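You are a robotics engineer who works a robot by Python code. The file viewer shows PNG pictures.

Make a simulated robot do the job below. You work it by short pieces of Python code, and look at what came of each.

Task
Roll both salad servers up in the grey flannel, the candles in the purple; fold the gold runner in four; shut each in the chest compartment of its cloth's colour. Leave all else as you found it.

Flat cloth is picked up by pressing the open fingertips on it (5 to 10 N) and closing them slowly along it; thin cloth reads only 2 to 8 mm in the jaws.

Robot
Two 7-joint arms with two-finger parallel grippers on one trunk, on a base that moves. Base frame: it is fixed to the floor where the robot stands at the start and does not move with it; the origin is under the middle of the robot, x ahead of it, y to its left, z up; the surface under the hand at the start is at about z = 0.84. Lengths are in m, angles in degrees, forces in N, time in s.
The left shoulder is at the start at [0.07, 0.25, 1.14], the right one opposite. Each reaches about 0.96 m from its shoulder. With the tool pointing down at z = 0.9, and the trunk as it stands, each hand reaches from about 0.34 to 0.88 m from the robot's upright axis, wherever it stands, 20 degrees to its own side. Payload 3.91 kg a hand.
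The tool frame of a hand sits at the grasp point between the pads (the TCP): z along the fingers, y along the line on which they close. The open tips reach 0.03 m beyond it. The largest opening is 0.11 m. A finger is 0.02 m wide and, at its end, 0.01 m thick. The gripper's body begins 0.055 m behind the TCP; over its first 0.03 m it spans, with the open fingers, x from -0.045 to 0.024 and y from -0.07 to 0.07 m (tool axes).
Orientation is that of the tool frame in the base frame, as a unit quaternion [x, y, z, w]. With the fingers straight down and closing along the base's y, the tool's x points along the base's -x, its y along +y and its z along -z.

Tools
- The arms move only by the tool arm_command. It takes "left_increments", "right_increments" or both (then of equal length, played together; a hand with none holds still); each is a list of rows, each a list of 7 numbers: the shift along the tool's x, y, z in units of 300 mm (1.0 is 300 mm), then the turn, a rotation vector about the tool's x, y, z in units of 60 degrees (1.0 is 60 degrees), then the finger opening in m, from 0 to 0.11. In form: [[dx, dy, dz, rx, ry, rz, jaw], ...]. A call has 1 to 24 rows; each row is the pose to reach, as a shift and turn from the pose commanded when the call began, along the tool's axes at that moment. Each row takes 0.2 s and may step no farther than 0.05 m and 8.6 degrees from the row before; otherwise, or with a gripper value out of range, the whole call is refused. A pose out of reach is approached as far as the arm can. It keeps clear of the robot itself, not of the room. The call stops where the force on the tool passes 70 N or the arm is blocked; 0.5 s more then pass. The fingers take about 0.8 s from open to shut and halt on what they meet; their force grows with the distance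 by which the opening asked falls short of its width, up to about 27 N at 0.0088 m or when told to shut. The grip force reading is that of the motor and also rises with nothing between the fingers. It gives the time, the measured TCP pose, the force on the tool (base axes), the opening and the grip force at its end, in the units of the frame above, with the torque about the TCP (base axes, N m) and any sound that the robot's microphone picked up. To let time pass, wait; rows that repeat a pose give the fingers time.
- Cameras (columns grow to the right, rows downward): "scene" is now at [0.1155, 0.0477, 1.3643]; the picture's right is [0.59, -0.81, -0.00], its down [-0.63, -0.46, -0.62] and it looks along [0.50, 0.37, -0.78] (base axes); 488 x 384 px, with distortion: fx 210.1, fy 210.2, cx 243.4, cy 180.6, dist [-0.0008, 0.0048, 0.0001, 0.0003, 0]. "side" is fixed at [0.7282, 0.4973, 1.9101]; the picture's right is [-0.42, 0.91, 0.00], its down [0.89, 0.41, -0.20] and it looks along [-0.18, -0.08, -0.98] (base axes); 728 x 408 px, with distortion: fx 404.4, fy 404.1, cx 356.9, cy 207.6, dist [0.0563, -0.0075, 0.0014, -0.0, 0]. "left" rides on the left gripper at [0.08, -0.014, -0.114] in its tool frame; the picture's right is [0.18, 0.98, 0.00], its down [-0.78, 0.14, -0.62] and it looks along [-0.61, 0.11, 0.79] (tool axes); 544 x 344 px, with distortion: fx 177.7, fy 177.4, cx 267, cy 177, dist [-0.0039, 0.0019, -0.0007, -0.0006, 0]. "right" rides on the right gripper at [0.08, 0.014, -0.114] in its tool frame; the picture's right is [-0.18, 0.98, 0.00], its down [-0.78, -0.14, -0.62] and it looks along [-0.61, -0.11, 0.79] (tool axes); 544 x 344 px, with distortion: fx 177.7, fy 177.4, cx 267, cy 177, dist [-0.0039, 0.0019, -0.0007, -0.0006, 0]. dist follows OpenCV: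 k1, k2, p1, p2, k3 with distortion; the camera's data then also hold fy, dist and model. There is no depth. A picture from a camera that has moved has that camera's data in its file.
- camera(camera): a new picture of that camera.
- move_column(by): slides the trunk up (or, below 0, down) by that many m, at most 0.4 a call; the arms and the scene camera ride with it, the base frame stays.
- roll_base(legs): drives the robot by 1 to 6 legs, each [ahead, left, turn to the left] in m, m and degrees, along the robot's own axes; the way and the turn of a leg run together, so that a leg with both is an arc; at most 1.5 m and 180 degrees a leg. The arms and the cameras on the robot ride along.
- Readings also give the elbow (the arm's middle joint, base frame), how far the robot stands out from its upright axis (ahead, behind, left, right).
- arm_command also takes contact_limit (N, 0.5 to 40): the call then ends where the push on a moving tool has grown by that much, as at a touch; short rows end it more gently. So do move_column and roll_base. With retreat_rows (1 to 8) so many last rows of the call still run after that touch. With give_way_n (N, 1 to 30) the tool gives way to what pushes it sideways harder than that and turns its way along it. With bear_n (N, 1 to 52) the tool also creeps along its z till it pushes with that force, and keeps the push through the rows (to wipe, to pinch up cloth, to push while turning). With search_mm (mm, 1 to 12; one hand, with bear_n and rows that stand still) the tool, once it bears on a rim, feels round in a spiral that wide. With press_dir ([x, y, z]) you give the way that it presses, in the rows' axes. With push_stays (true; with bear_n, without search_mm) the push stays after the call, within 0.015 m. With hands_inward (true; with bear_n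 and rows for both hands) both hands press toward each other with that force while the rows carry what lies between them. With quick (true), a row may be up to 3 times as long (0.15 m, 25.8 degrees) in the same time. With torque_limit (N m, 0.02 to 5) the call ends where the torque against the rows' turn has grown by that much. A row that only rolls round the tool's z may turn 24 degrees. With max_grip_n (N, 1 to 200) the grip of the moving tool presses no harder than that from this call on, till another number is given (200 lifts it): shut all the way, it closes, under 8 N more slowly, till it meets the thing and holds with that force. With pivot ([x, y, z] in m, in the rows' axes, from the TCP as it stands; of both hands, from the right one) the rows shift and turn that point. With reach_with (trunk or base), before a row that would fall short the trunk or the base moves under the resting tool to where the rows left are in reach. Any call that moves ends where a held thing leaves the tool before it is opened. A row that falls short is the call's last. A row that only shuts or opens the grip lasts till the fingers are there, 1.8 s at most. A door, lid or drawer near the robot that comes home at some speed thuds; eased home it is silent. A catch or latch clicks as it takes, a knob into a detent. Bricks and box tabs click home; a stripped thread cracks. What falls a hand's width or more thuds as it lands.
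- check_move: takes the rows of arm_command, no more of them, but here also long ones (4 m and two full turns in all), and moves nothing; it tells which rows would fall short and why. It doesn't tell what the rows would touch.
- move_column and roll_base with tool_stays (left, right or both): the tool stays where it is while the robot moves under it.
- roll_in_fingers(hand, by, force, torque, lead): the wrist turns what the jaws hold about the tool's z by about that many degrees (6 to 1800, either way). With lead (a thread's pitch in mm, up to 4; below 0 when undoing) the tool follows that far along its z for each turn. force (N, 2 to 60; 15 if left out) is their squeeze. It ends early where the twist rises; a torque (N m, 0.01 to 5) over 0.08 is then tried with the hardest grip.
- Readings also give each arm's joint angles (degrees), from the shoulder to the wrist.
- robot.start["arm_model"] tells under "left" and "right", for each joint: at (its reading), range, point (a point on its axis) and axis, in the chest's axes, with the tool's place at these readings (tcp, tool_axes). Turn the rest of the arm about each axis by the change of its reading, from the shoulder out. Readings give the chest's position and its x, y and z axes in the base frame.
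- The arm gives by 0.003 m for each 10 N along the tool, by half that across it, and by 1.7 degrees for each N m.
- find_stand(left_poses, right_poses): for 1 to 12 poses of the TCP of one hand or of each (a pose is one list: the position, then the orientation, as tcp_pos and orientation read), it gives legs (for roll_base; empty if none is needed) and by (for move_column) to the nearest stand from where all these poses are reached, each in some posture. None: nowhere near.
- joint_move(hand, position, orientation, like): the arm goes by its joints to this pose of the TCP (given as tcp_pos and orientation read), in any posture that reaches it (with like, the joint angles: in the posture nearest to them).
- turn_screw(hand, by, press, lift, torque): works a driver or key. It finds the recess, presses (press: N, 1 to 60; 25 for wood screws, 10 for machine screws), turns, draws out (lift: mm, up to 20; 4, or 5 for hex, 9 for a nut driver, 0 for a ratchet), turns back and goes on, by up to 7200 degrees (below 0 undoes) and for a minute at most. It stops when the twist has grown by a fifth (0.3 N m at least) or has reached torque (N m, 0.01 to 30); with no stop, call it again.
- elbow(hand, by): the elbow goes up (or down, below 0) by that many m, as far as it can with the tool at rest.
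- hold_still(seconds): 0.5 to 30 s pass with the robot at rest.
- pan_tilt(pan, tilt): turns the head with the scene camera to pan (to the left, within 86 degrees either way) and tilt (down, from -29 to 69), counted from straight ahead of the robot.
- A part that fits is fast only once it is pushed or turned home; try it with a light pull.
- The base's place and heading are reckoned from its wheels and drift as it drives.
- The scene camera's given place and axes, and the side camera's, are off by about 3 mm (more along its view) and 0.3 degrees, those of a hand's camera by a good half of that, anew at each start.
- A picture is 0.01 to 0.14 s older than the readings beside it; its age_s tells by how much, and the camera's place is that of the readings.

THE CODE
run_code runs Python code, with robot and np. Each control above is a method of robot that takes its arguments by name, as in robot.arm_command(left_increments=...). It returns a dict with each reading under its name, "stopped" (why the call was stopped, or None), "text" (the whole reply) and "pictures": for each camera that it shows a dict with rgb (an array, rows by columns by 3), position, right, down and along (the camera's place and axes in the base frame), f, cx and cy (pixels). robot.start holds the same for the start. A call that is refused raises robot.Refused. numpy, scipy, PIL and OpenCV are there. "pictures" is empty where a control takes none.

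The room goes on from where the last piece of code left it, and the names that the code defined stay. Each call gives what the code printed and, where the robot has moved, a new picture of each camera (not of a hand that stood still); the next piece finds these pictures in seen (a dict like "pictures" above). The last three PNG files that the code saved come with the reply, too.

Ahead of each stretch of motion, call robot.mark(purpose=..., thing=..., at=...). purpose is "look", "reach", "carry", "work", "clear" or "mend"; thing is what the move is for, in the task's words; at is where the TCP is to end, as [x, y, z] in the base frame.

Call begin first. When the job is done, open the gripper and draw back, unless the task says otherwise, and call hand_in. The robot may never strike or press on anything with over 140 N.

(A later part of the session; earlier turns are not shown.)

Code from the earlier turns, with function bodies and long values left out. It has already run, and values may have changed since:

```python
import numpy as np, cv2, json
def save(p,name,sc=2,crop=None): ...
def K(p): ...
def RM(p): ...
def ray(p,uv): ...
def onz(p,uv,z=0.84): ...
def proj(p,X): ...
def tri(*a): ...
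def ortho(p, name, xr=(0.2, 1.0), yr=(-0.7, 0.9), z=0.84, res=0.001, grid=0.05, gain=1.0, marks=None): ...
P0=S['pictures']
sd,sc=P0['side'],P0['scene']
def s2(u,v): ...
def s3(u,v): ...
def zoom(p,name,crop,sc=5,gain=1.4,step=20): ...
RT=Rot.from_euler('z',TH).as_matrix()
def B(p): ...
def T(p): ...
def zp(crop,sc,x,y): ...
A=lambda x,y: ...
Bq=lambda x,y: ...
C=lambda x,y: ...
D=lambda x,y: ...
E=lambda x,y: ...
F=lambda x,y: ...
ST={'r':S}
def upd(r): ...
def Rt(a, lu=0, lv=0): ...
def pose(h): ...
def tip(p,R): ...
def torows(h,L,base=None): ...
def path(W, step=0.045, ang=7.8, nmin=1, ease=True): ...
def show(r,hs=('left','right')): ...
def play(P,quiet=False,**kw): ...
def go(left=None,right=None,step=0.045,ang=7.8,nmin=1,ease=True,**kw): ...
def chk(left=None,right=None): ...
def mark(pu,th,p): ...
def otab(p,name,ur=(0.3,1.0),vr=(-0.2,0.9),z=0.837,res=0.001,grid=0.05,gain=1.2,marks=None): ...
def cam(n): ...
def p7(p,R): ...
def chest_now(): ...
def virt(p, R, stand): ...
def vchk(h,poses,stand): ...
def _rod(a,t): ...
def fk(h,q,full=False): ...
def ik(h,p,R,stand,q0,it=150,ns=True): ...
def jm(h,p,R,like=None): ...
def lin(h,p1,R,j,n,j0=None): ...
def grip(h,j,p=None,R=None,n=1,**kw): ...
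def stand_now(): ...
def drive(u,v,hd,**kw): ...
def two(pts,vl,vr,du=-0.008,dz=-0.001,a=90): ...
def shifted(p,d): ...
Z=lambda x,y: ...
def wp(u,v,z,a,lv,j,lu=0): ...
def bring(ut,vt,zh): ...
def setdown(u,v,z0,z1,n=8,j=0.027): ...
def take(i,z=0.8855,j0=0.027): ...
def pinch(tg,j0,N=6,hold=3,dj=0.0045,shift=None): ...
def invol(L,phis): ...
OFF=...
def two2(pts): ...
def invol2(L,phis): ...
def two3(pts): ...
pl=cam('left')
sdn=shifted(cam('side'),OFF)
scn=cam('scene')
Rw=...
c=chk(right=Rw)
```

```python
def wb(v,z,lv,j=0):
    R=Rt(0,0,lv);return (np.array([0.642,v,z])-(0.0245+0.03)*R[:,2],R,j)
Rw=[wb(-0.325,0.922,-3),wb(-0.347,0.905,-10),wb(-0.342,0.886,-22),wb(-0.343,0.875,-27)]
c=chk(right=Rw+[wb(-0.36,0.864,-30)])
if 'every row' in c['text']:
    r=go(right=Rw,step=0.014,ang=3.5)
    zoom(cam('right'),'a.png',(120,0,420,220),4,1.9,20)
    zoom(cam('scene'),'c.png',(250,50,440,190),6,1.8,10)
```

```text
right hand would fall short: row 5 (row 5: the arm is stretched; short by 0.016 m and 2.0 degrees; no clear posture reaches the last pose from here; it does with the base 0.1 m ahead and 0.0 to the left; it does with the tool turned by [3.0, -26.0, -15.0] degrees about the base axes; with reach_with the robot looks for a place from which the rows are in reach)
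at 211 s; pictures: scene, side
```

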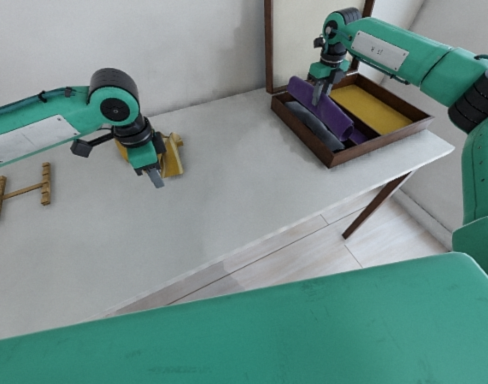

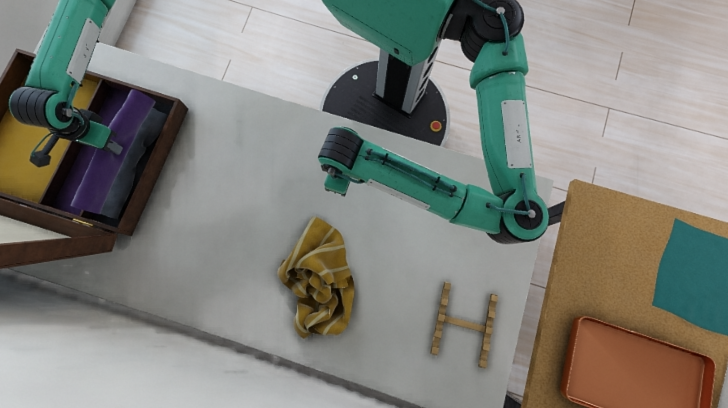

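```python
r=drive(0.05,0.25,0,tool_stays='both')
pr=cam('right')
otab(pr,'a.png',(0.40,0.80),(-0.56,-0.14),z=0.894,res=0.0005,grid=0.02,gain=1.6)
c=chk(right=Rw+[wb(-0.36,0.864,-30)])
```

```text
left p [0.5415 0.2905 0.9855] z [-0.01 -0.01 -1.  ] az 90.0 w 0.035 g 0.0 F [ 0.1 -0.2  0.2] J [85.4, 26.7, -78.1, 111.8, 89.8, -100.2, -5.0]
right p [ 0.643  -0.2704  0.9874] z [-0.  0. -1.] az 0.2 w 0.0239 g 20.9 F [-0.3  0.3 -2.7] J [94.8, 67.8, -89.7, 87.0, -88.3, 94.7, 18.7]
t 213.3 stopped None
stand [ 0.048  0.25  -0.3   -0.005]
every row is in reach
at 214 s; pictures: scene, side, a.png
```

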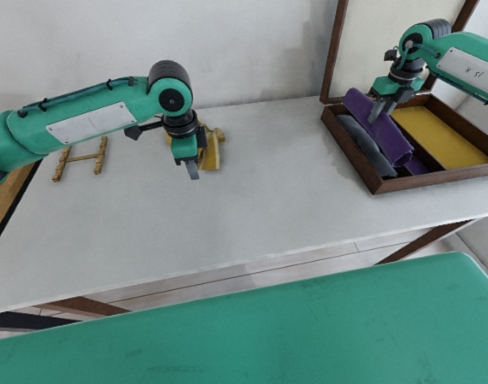

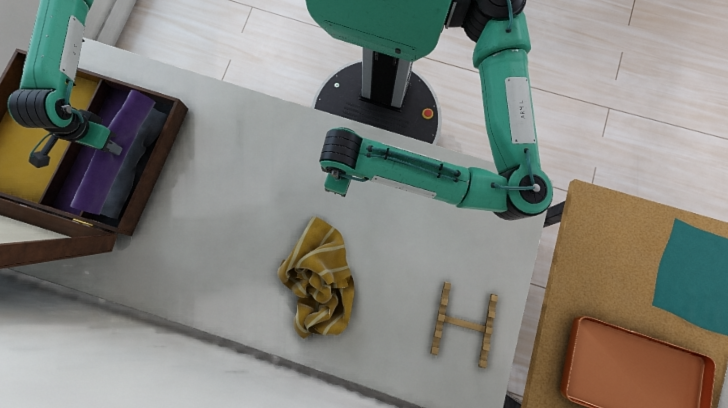

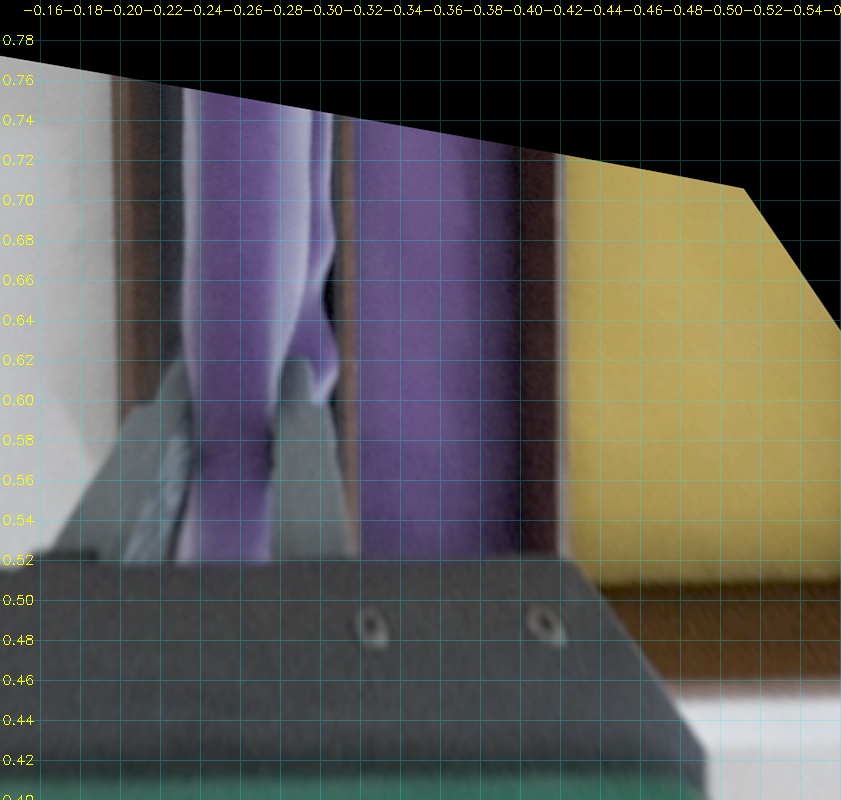

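```python
r=go(right=Rw,step=0.014,ang=3.5)
zoom(cam('right'),'a.png',(120,0,420,220),4,1.9,20)
zoom(cam('scene'),'c.png',(310,60,488,200),6,1.8,10)
```

```text
right p [ 0.6413 -0.3659  0.9247] z [ 0.    0.45 -0.89] az -0.3 w 0.0239 g 21.3 F [ 0.3  0.7 -2.2] J [82.7, 69.1, -84.8, 60.7, -65.0, 91.2, -9.0]
t 217.2 stopped None
  | right joints allow a turn about the tool's z of: [180.0, -160.0]
at 218 s; pictures: scene, right, side, a.png, c.png
```

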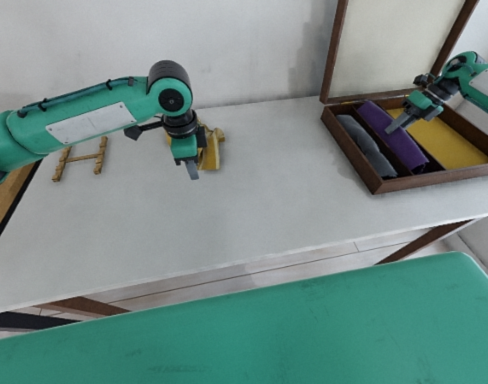

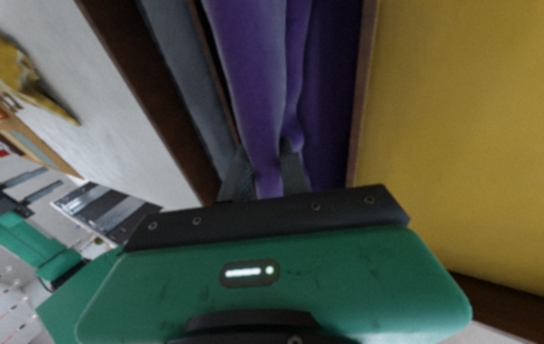

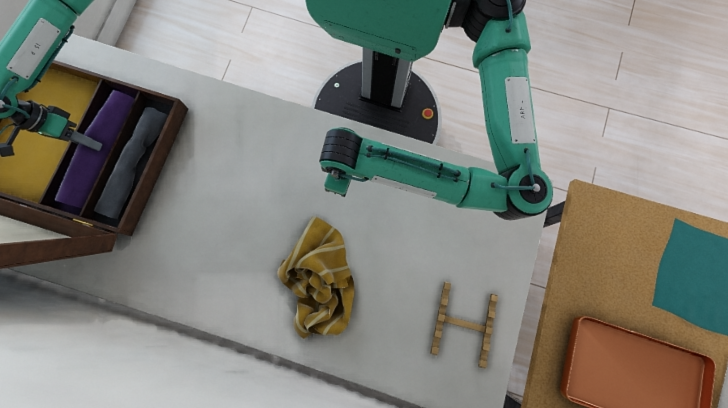

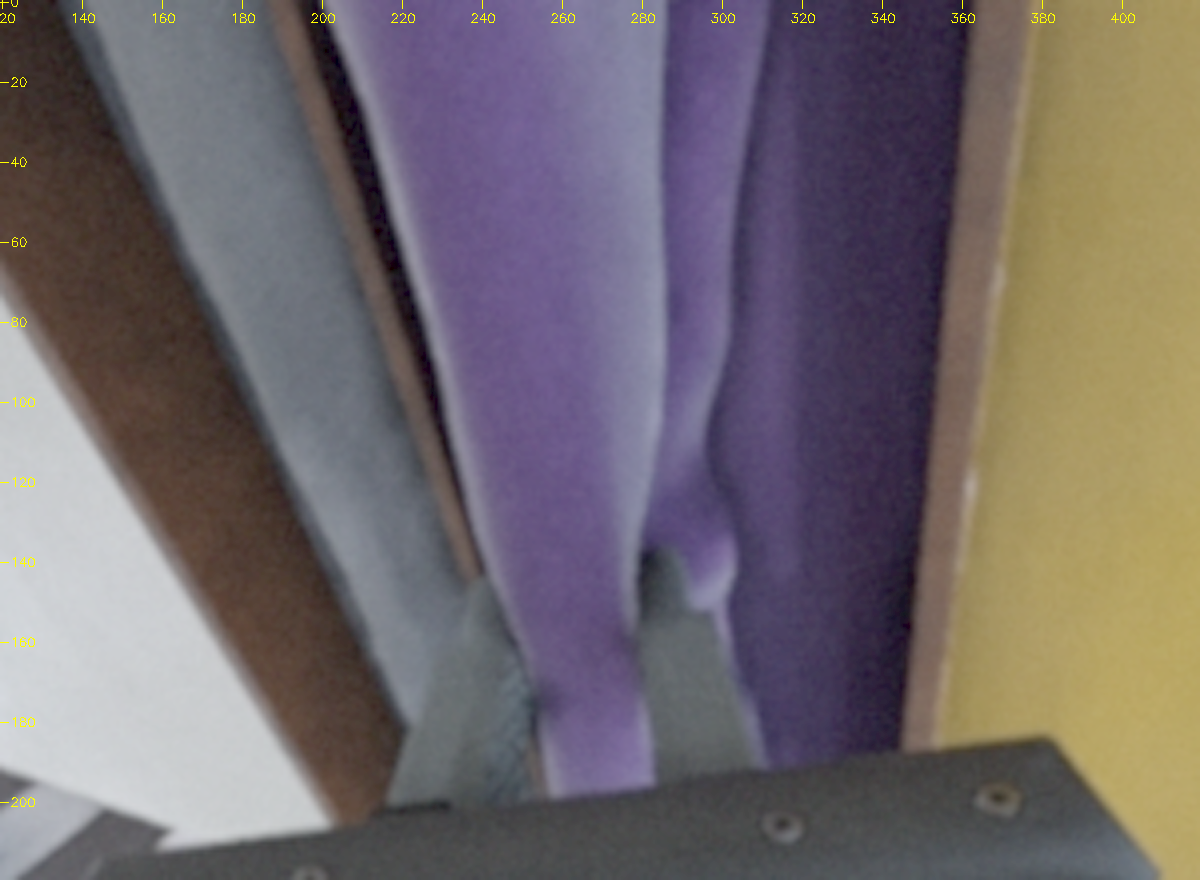

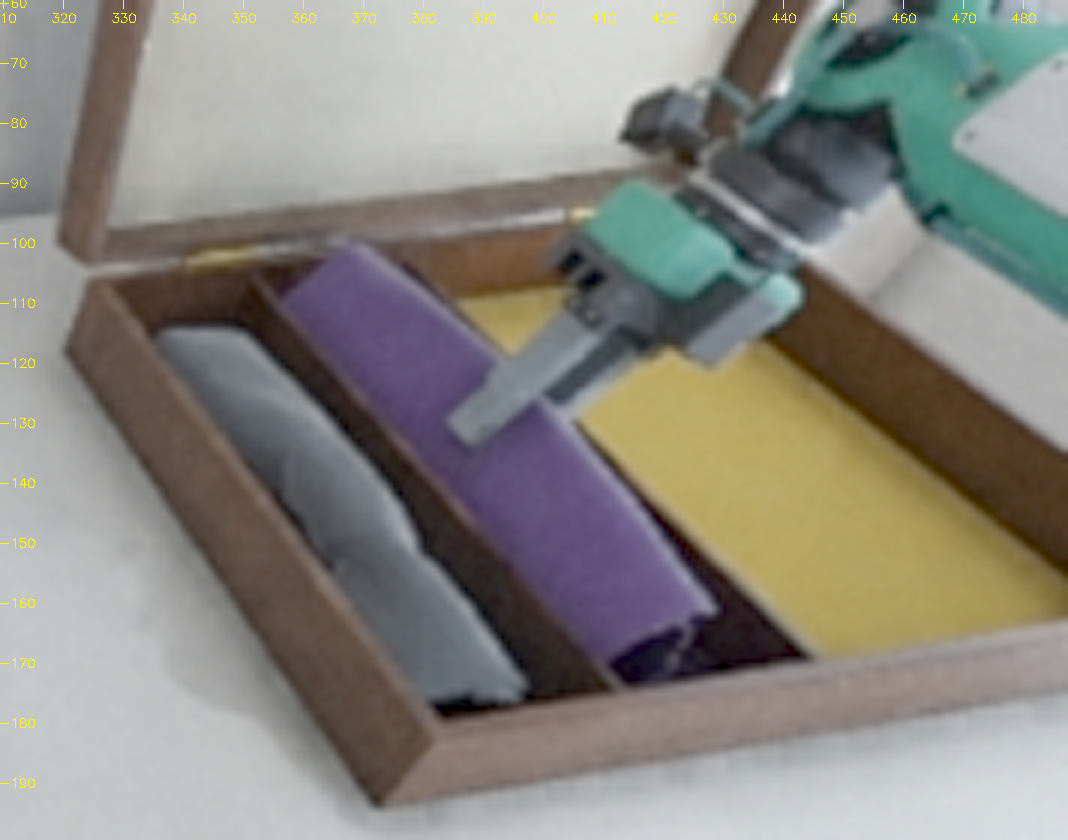

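```python
L=[wb(-0.345,0.873,-28),wb(-0.348,0.8715,-28.5),wb(-0.351,0.870,-29),wb(-0.354,0.869,-29.5),wb(-0.357,0.868,-30),wb(-0.360,0.867,-30.5),wb(-0.362,0.8655,-31),wb(-0.363,0.864,-31),wb(-0.3635,0.8625,-31),wb(-0.364,0.861,-31)]
r=play({'right':L},contact_limit=4)
zoom(cam('right'),'a.png',(120,0,420,220),4,1.9,20)
```

```text
right p [ 0.6427 -0.3912  0.9126] z [ 0.    0.52 -0.86] az 0.3 w 0.0239 g 20.7 F [0.1 0.9 0.1] J [80.5, 66.5, -83.9, 50.9, -61.4, 94.2, -16.6]
t 220.1 stopped stopped in row 10 (right hand): the force on the tool changed by as much as was asked; the commanded pose now lies on the row's line, as far along as the tool got
  | right joints allow a turn about the tool's z of: [190.0, -150.0]
  | stopped in row 10 (right hand): the force on the tool changed by as much as was asked; the commanded pose now lies on the row's line, as far along as the tool got
at 220 s; pictures: scene, right, side, a.png
```

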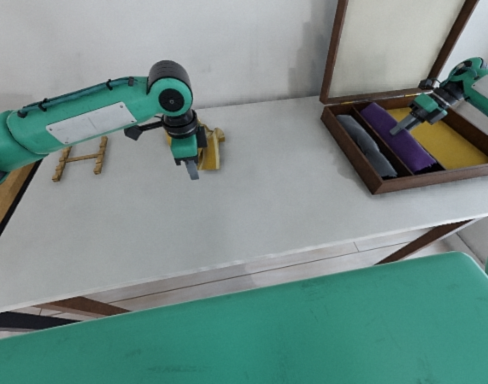

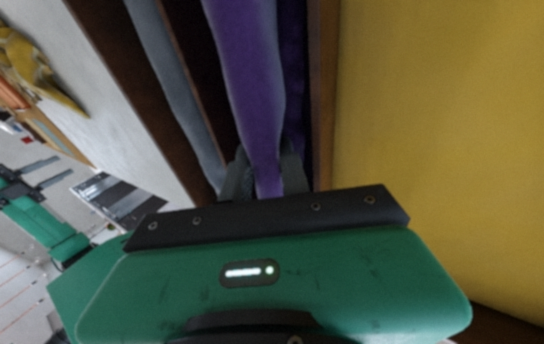

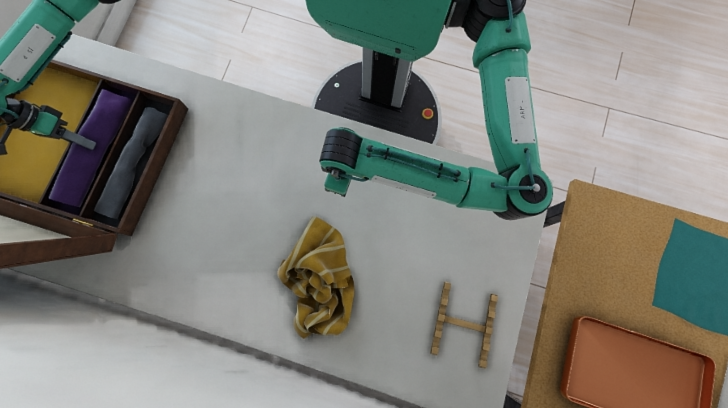

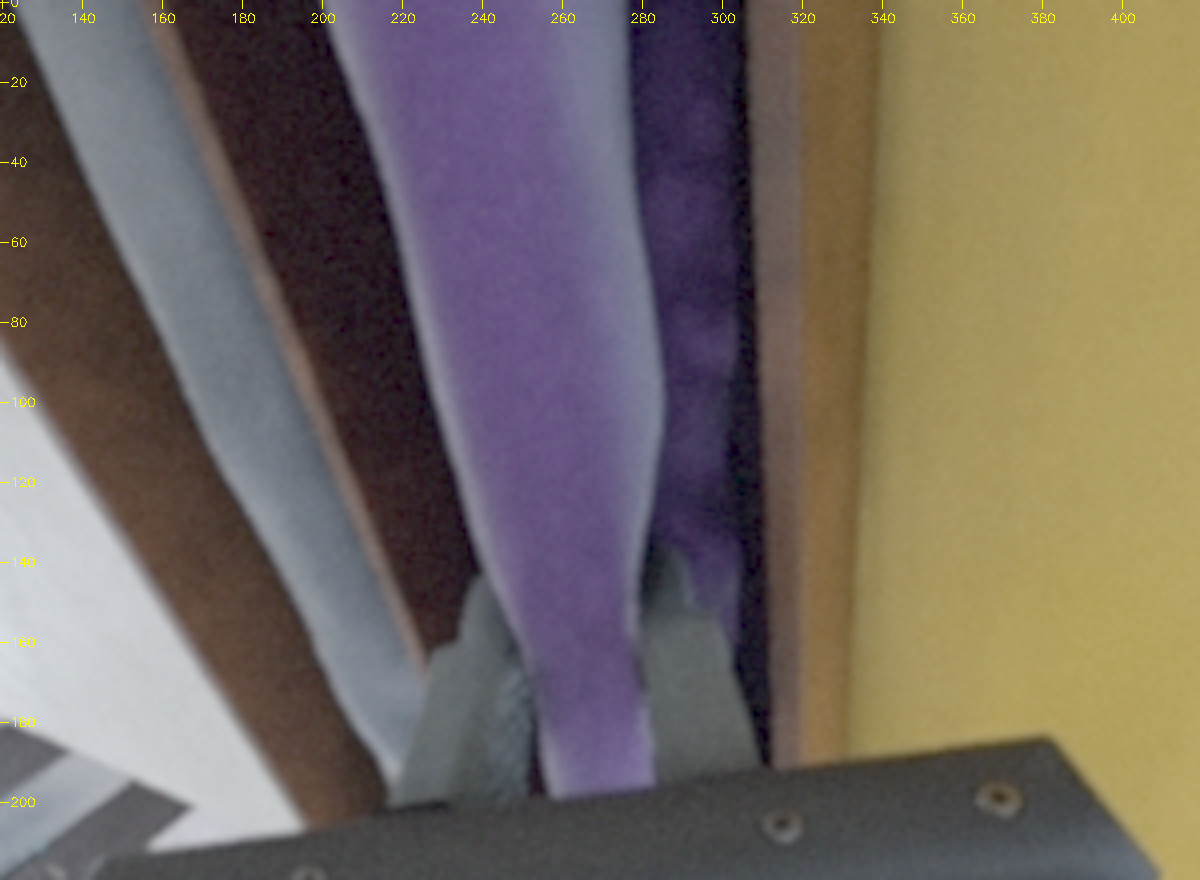

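```python
p,R=pose('right');zt=R[:,2]
mark('clear','purple roll',(0.62,-0.36,1.0))
P=[(p+[0,0.001,0],R,0.029),(p+[0,0.002,0],R,0.034),(p+[0,0.002,0]-0.006*zt,R,0.034),(p+[0,0.002,0]-0.015*zt,R,0.034),(p+[0,0.003,0]-0.03*zt,R,0.034)]
r=play({'right':P},quiet=True)
r=go(right=[(p+[0,0.01,0]-0.06*zt,Rt(0,0,-25),0.036),((0.62,-0.37,1.02),Rt(15,0,-10),0.04)],step=0.03)
zoom(cam('right'),'a.png',(100,0,440,220),3,1.9,20)
zoom(cam('scene'),'c.png',(310,60,488,200),6,1.8,10)
zoom(cam('side'),'b.png',(20,50,220,260),5,1.8,20)
```

```text
right p [ 0.6203 -0.3701  1.0197] z [-0.    0.18 -0.98] az 14.8 w 0.041 g 0.1 F [0.2 0.6 0.4] J [94.2, 72.7, -84.0, 73.4, -81.6, 99.7, -13.0]
t 223.8 stopped None
  | right joints allow a turn about the tool's z of: [180.0, -150.0]
at 224 s; pictures: scene, right, side, a.png, c.png, b.png
```

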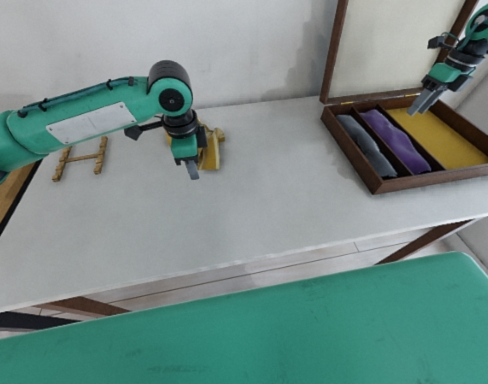

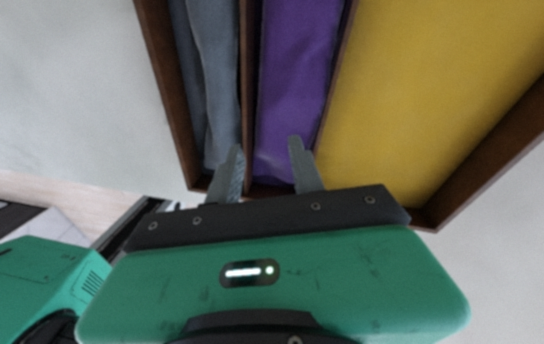

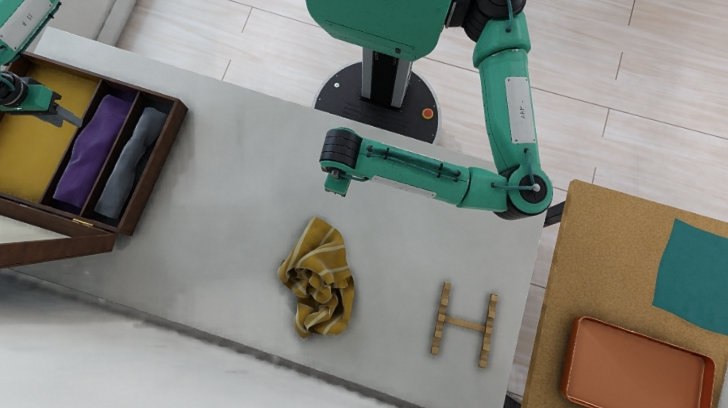

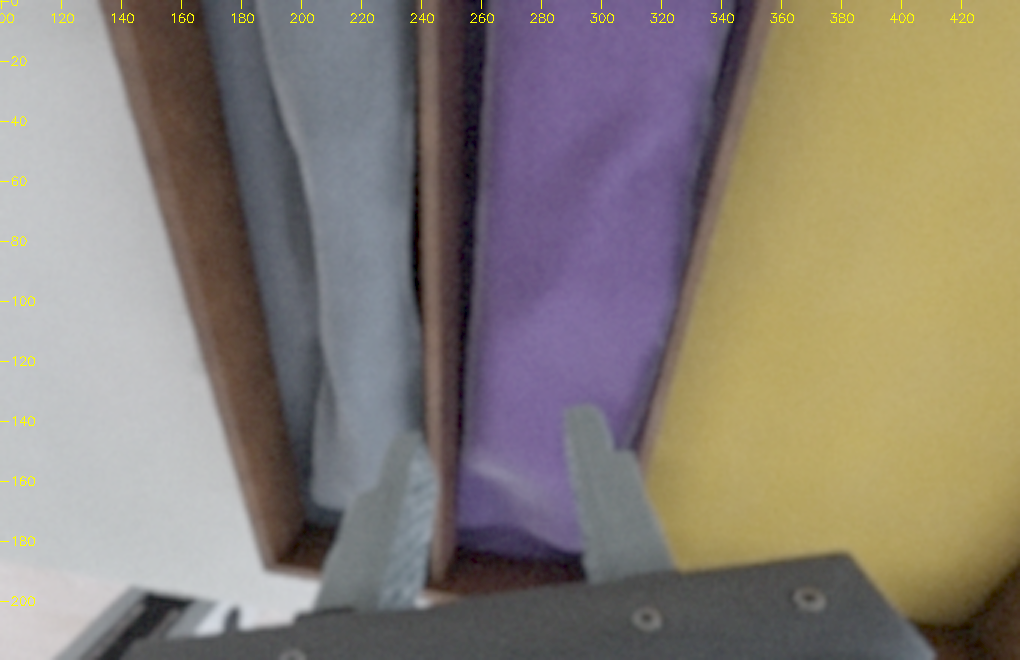

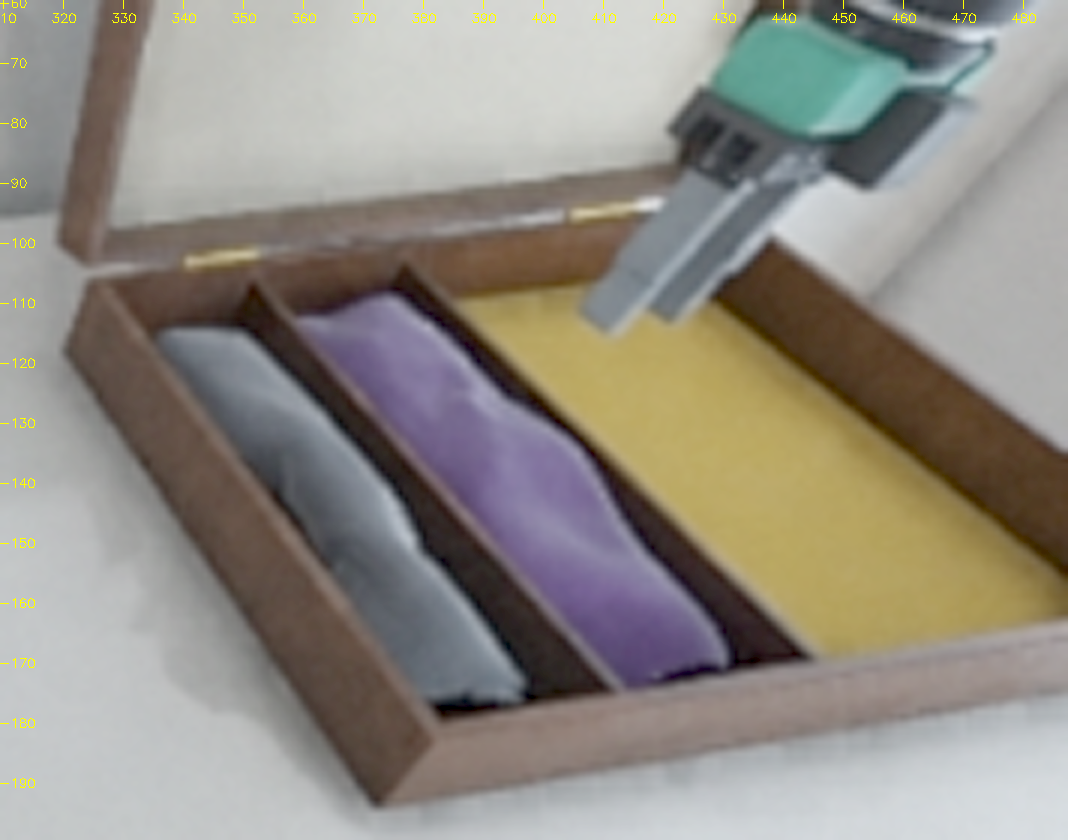

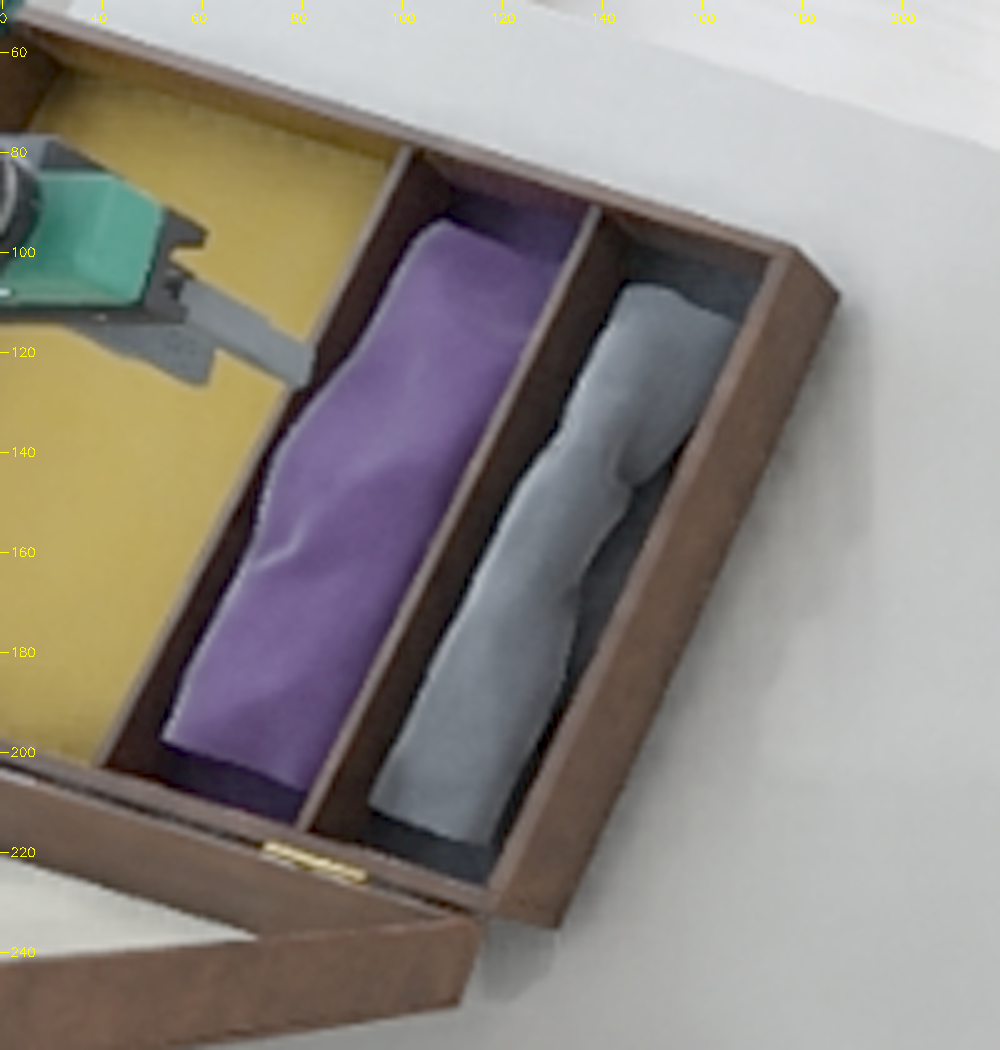

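```python
pr=seen['right'];scn=seen['scene'];sdn=shifted(seen['side'],OFF)
otab(pr,'a.png',(0.44,0.78),(-0.46,-0.18),z=0.87,res=0.0004,grid=0.02,gain=2.0)
for n,a,b in [('far right top',zp((310,60),6,398,293),zp((20,50),5,163,737)),('near right',zp((310,60),6,728,660),zp((20,50),5,443,220)),('bump',zp((310,60),6,500,395),zp((20,50),5,275,565)),('grey far r',zp((310,60),6,240,330),zp((20,50),5,372,803))]:
    X,e=tri((scn,a),(sdn,b));print(n,T(X),e)
zoom(scn,'b.png',(370,140,450,190),14,2.4,10)
```

```text
far right top [ 0.7979 -0.4117  0.8822] [0.0012, 0.0012]
near right [ 0.489  -0.4123  0.8688] [0.0004, 0.0004]
bump [ 0.6948 -0.4112  0.8766] [0.0047, 0.0047]
grey far r [ 0.7981 -0.3085  0.8677] [0.002, 0.002]
at 224 s; pictures: a.png, b.png
```

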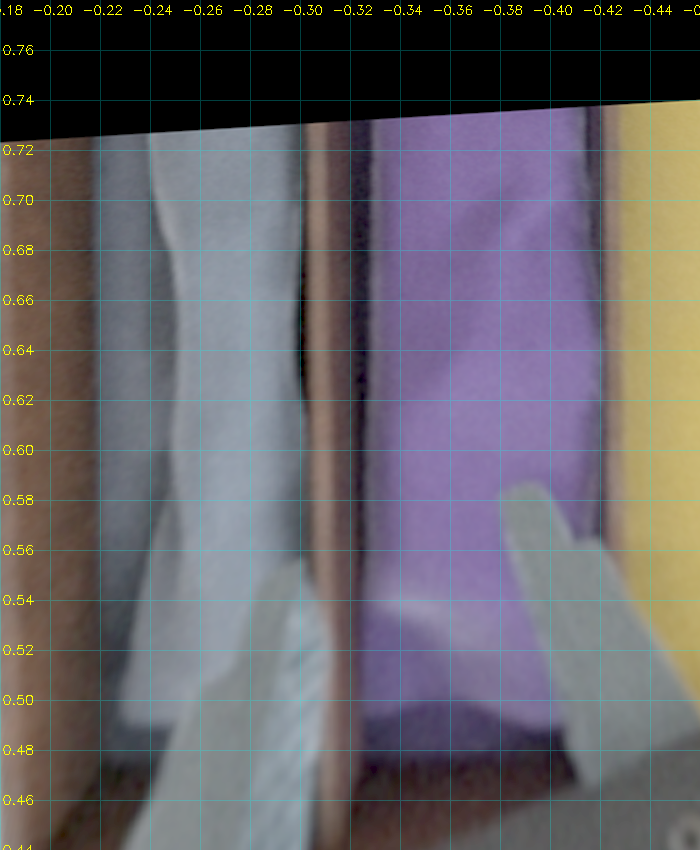

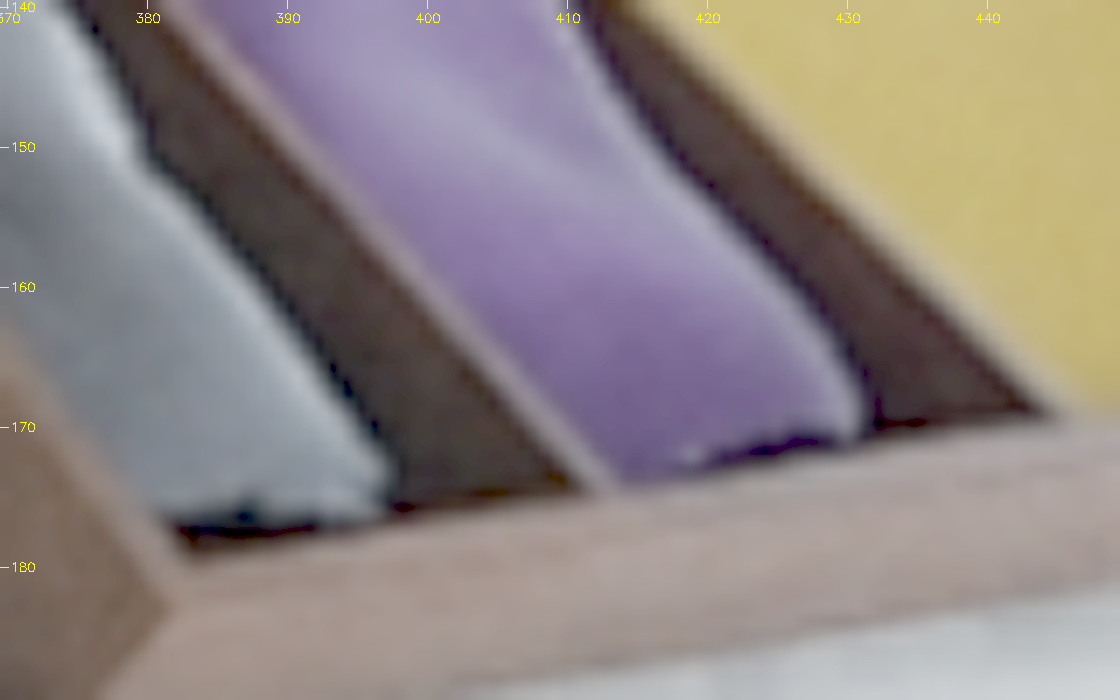

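```python
pl=cam('left');sdn=shifted(cam('side'),OFF)
zoom(pl,'a.png',(300,40,544,220),5,1.3,20)
otab(sdn,'b.png',(0.6,0.96),(0.13,0.46),z=0.865,res=0.0003,grid=0.02,gain=1.5)
zoom(P0['right'],'c.png',(360,60,500,210),7,1.3,20)
```

```text
at 224 s; pictures: a.png, b.png, c.png
```

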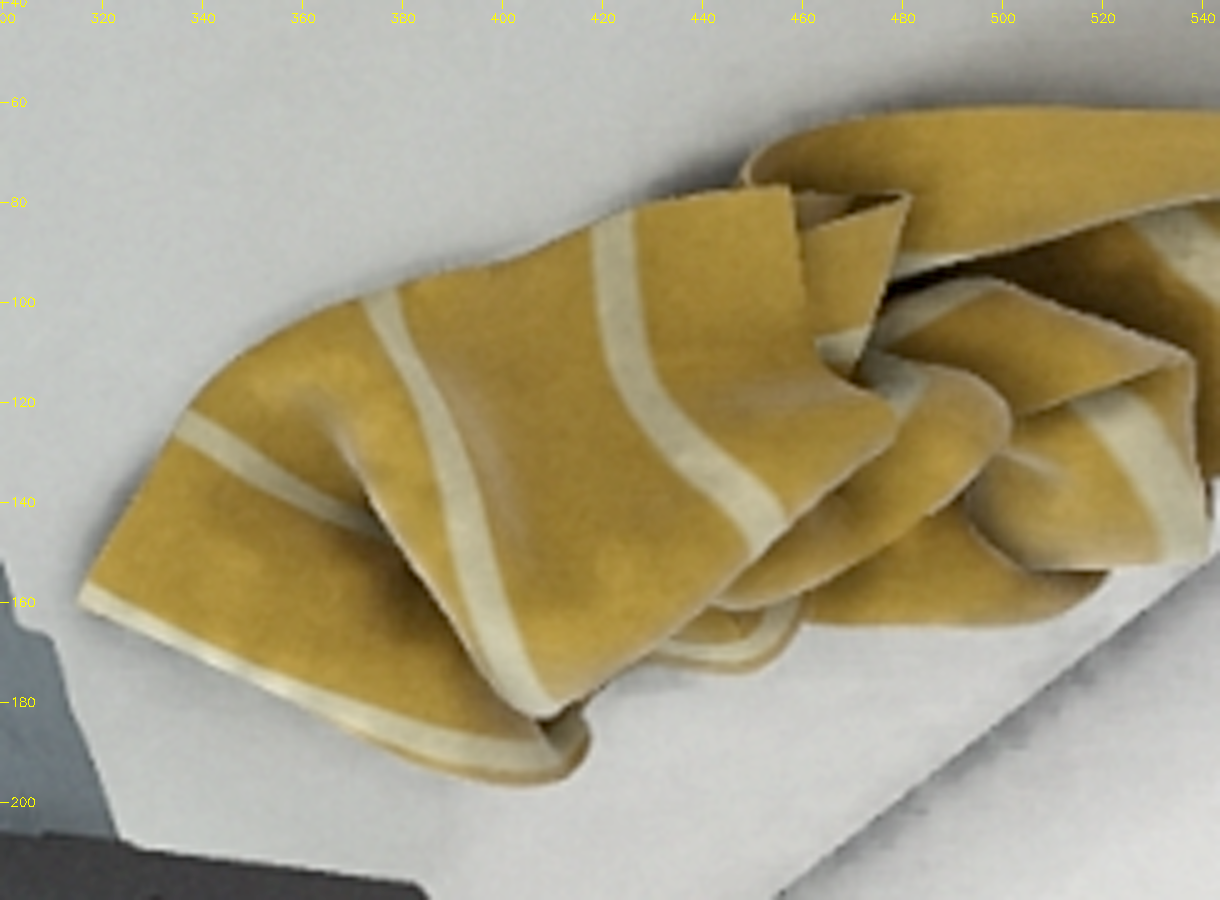

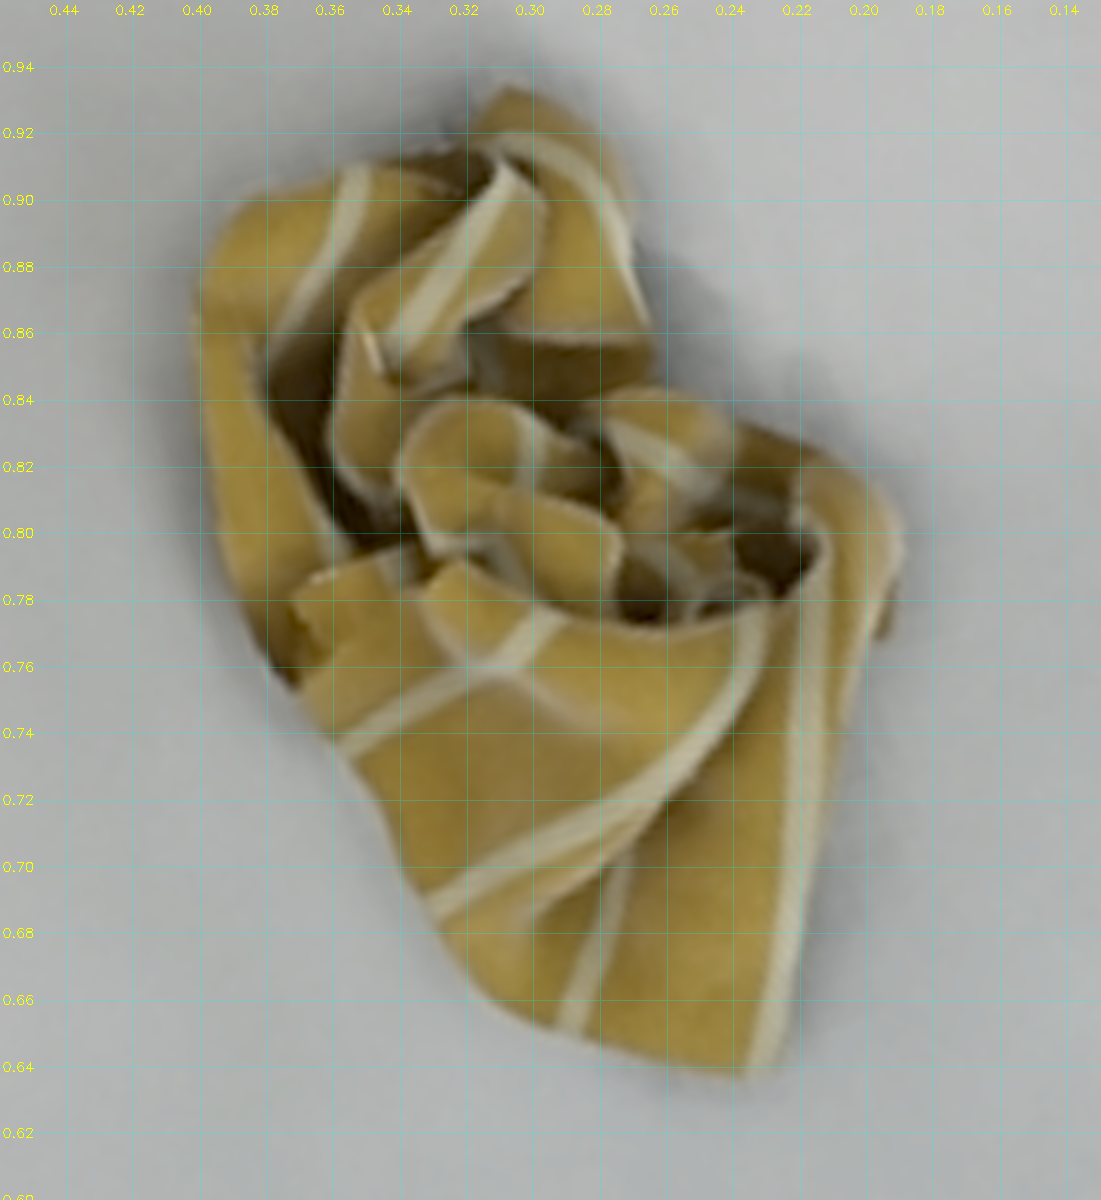

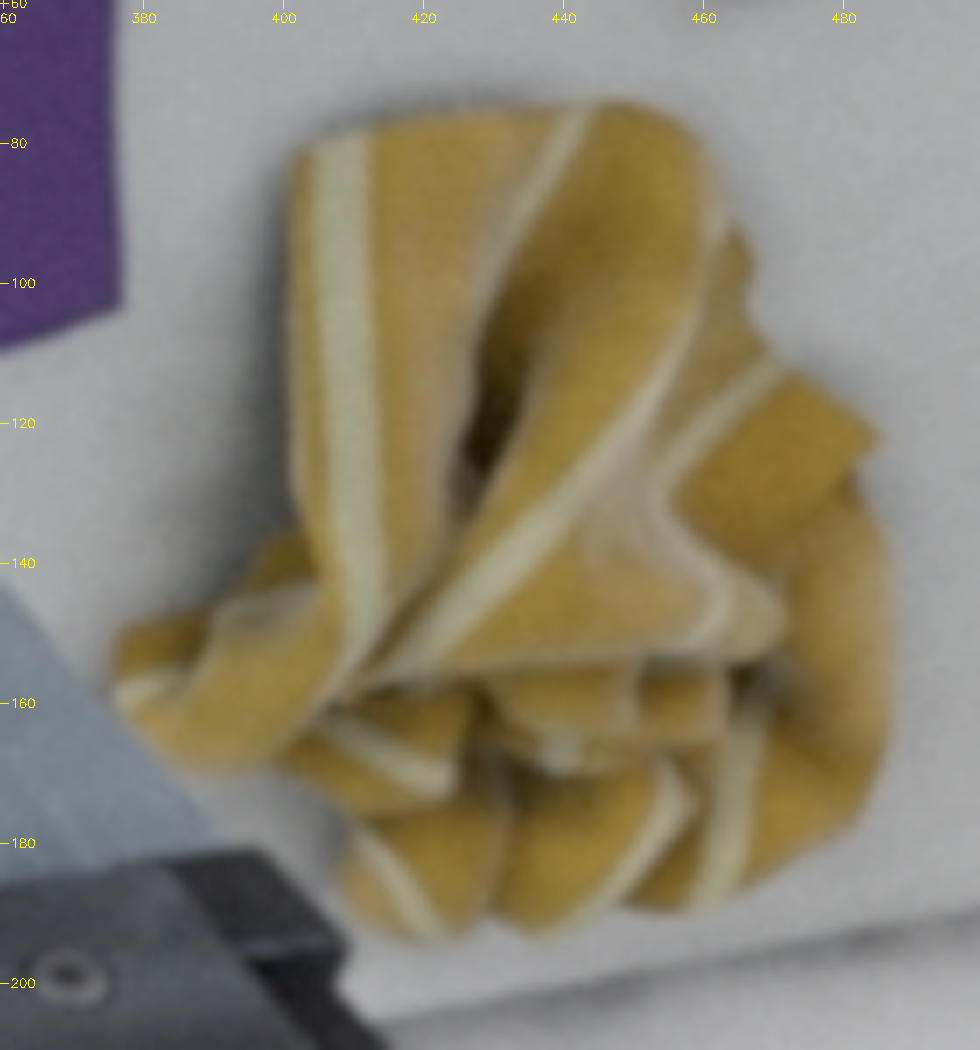

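```python
Lp=lambda x,y:(pl,zp((300,40),5,x,y));Rp=lambda x,y:(P0['right'],zp((360,60),7,x,y));Sp=lambda x,y:(sd,zp((170,120),5,x,y))
def sdpix(u,v): return (sdn,tuple(proj(sdn,B((u,v,0.865)))[0]))
for n,a in [('corner L+side',(Lp(790,186),sdpix(0.752,0.371))),('corner L+side2',(Lp(790,186),sdpix(0.779,0.372))),('corner R+side',(Rp(880,437),Sp(905,778))),('corner R+side b',(Rp(880,437),Sp(888,822))),
   ('stripe1 edge',(Lp(613,215),sdpix(0.734,0.357))),('stripe2 edge',(Lp(380,295),sdpix(0.686,0.330))),('stripe3 edge',(Lp(185,420),sdpix(0.650,0.289))),('fold end',(Lp(80,595),sdpix(0.637,0.232))),
   ('pleat',(Lp(910,195),sdpix(0.785,0.368))),('stripe1 ridge',(Lp(770,535),sdpix(0.775,0.292))),('edge ridge',(Lp(893,405),sdpix(0.792,0.321))),('stripe2 top',(Lp(540,712),sdpix(0.775,0.232)))]:
    X,e=tri(*a);print(n,T(X),e)
o,d=ray(*Lp(790,186));o=RT.T@o;d=RT.T@d
print([(o+d*(z-o[2])/d[2]).round(3) for z in (0.86,0.87,0.88,0.89,0.90)])
```

```text
corner L+side [0.7518 0.3728 0.8622] [0.0018, 0.0018]
corner L+side2 [0.7788 0.3732 0.8338] [0.0019, 0.0019]
corner R+side [0.7485 0.3803 0.8568] [0.0046, 0.0046]
corner R+side b [0.7635 0.3843 0.8482] [0.0149, 0.0149]
stripe1 edge [0.7329 0.3586 0.8404] [0.0025, 0.0025]
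stripe2 edge [0.6839 0.3302 0.8402] [0.0018, 0.0018]
stripe3 edge [0.6469 0.2872 0.8378] [0.0011, 0.0011]
fold end [0.6341 0.2286 0.8465] [0.0005, 0.0005]
pleat [0.7847 0.3729 0.859 ] [0.0051, 0.0051]
stripe1 ridge [0.7762 0.3007 0.8988] [0.0053, 0.0053]
edge ridge [0.7924 0.3303 0.8864] [0.0077, 0.0077]
stripe2 top [0.7751 0.2347 0.884 ] [0.0004, 0.0004]
[array([0.754, 0.375, 0.86 ]), array([0.744, 0.374, 0.87 ]), array([0.735, 0.374, 0.88 ]), array([0.725, 0.374, 0.89 ]), array([0.716, 0.374, 0.9  ])]
at 224 s; pictures: none, as the robot has not moved
```

```python
mark('reach','gold runner',(0.749,0.362,0.877))
Lw=[((0.66,0.34,0.985),Rt(110),0.036),((0.748,0.363,0.935),Rt(126),0.036)]
c=chk(left=Lw)
if 'every row' in c['text']:
    r=go(left=Lw,step=0.035)
    pl2=cam('left')
    zoom(pl2,'a.png',(130,20,420,215),4,1.3,20)
    otab(pl2,'b.png',(0.66,0.86),(0.27,0.45),z=0.856,res=0.0002,grid=0.01,gain=1.4)
```

```text
every row is in reach
left p [0.7483 0.3633 0.9346] z [ 0.  0. -1.] az 125.9 w 0.035 g 0.0 F [-0.2 -0.1  0. ] J [83.3, 23.9, -80.0, 74.6, 81.9, -95.1, -3.9]
t 226.4 stopped None
  | left joints allow a turn about the tool's z of: [160.0, -180.0]
at 226 s; pictures: scene, left, side, a.png, b.png
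```

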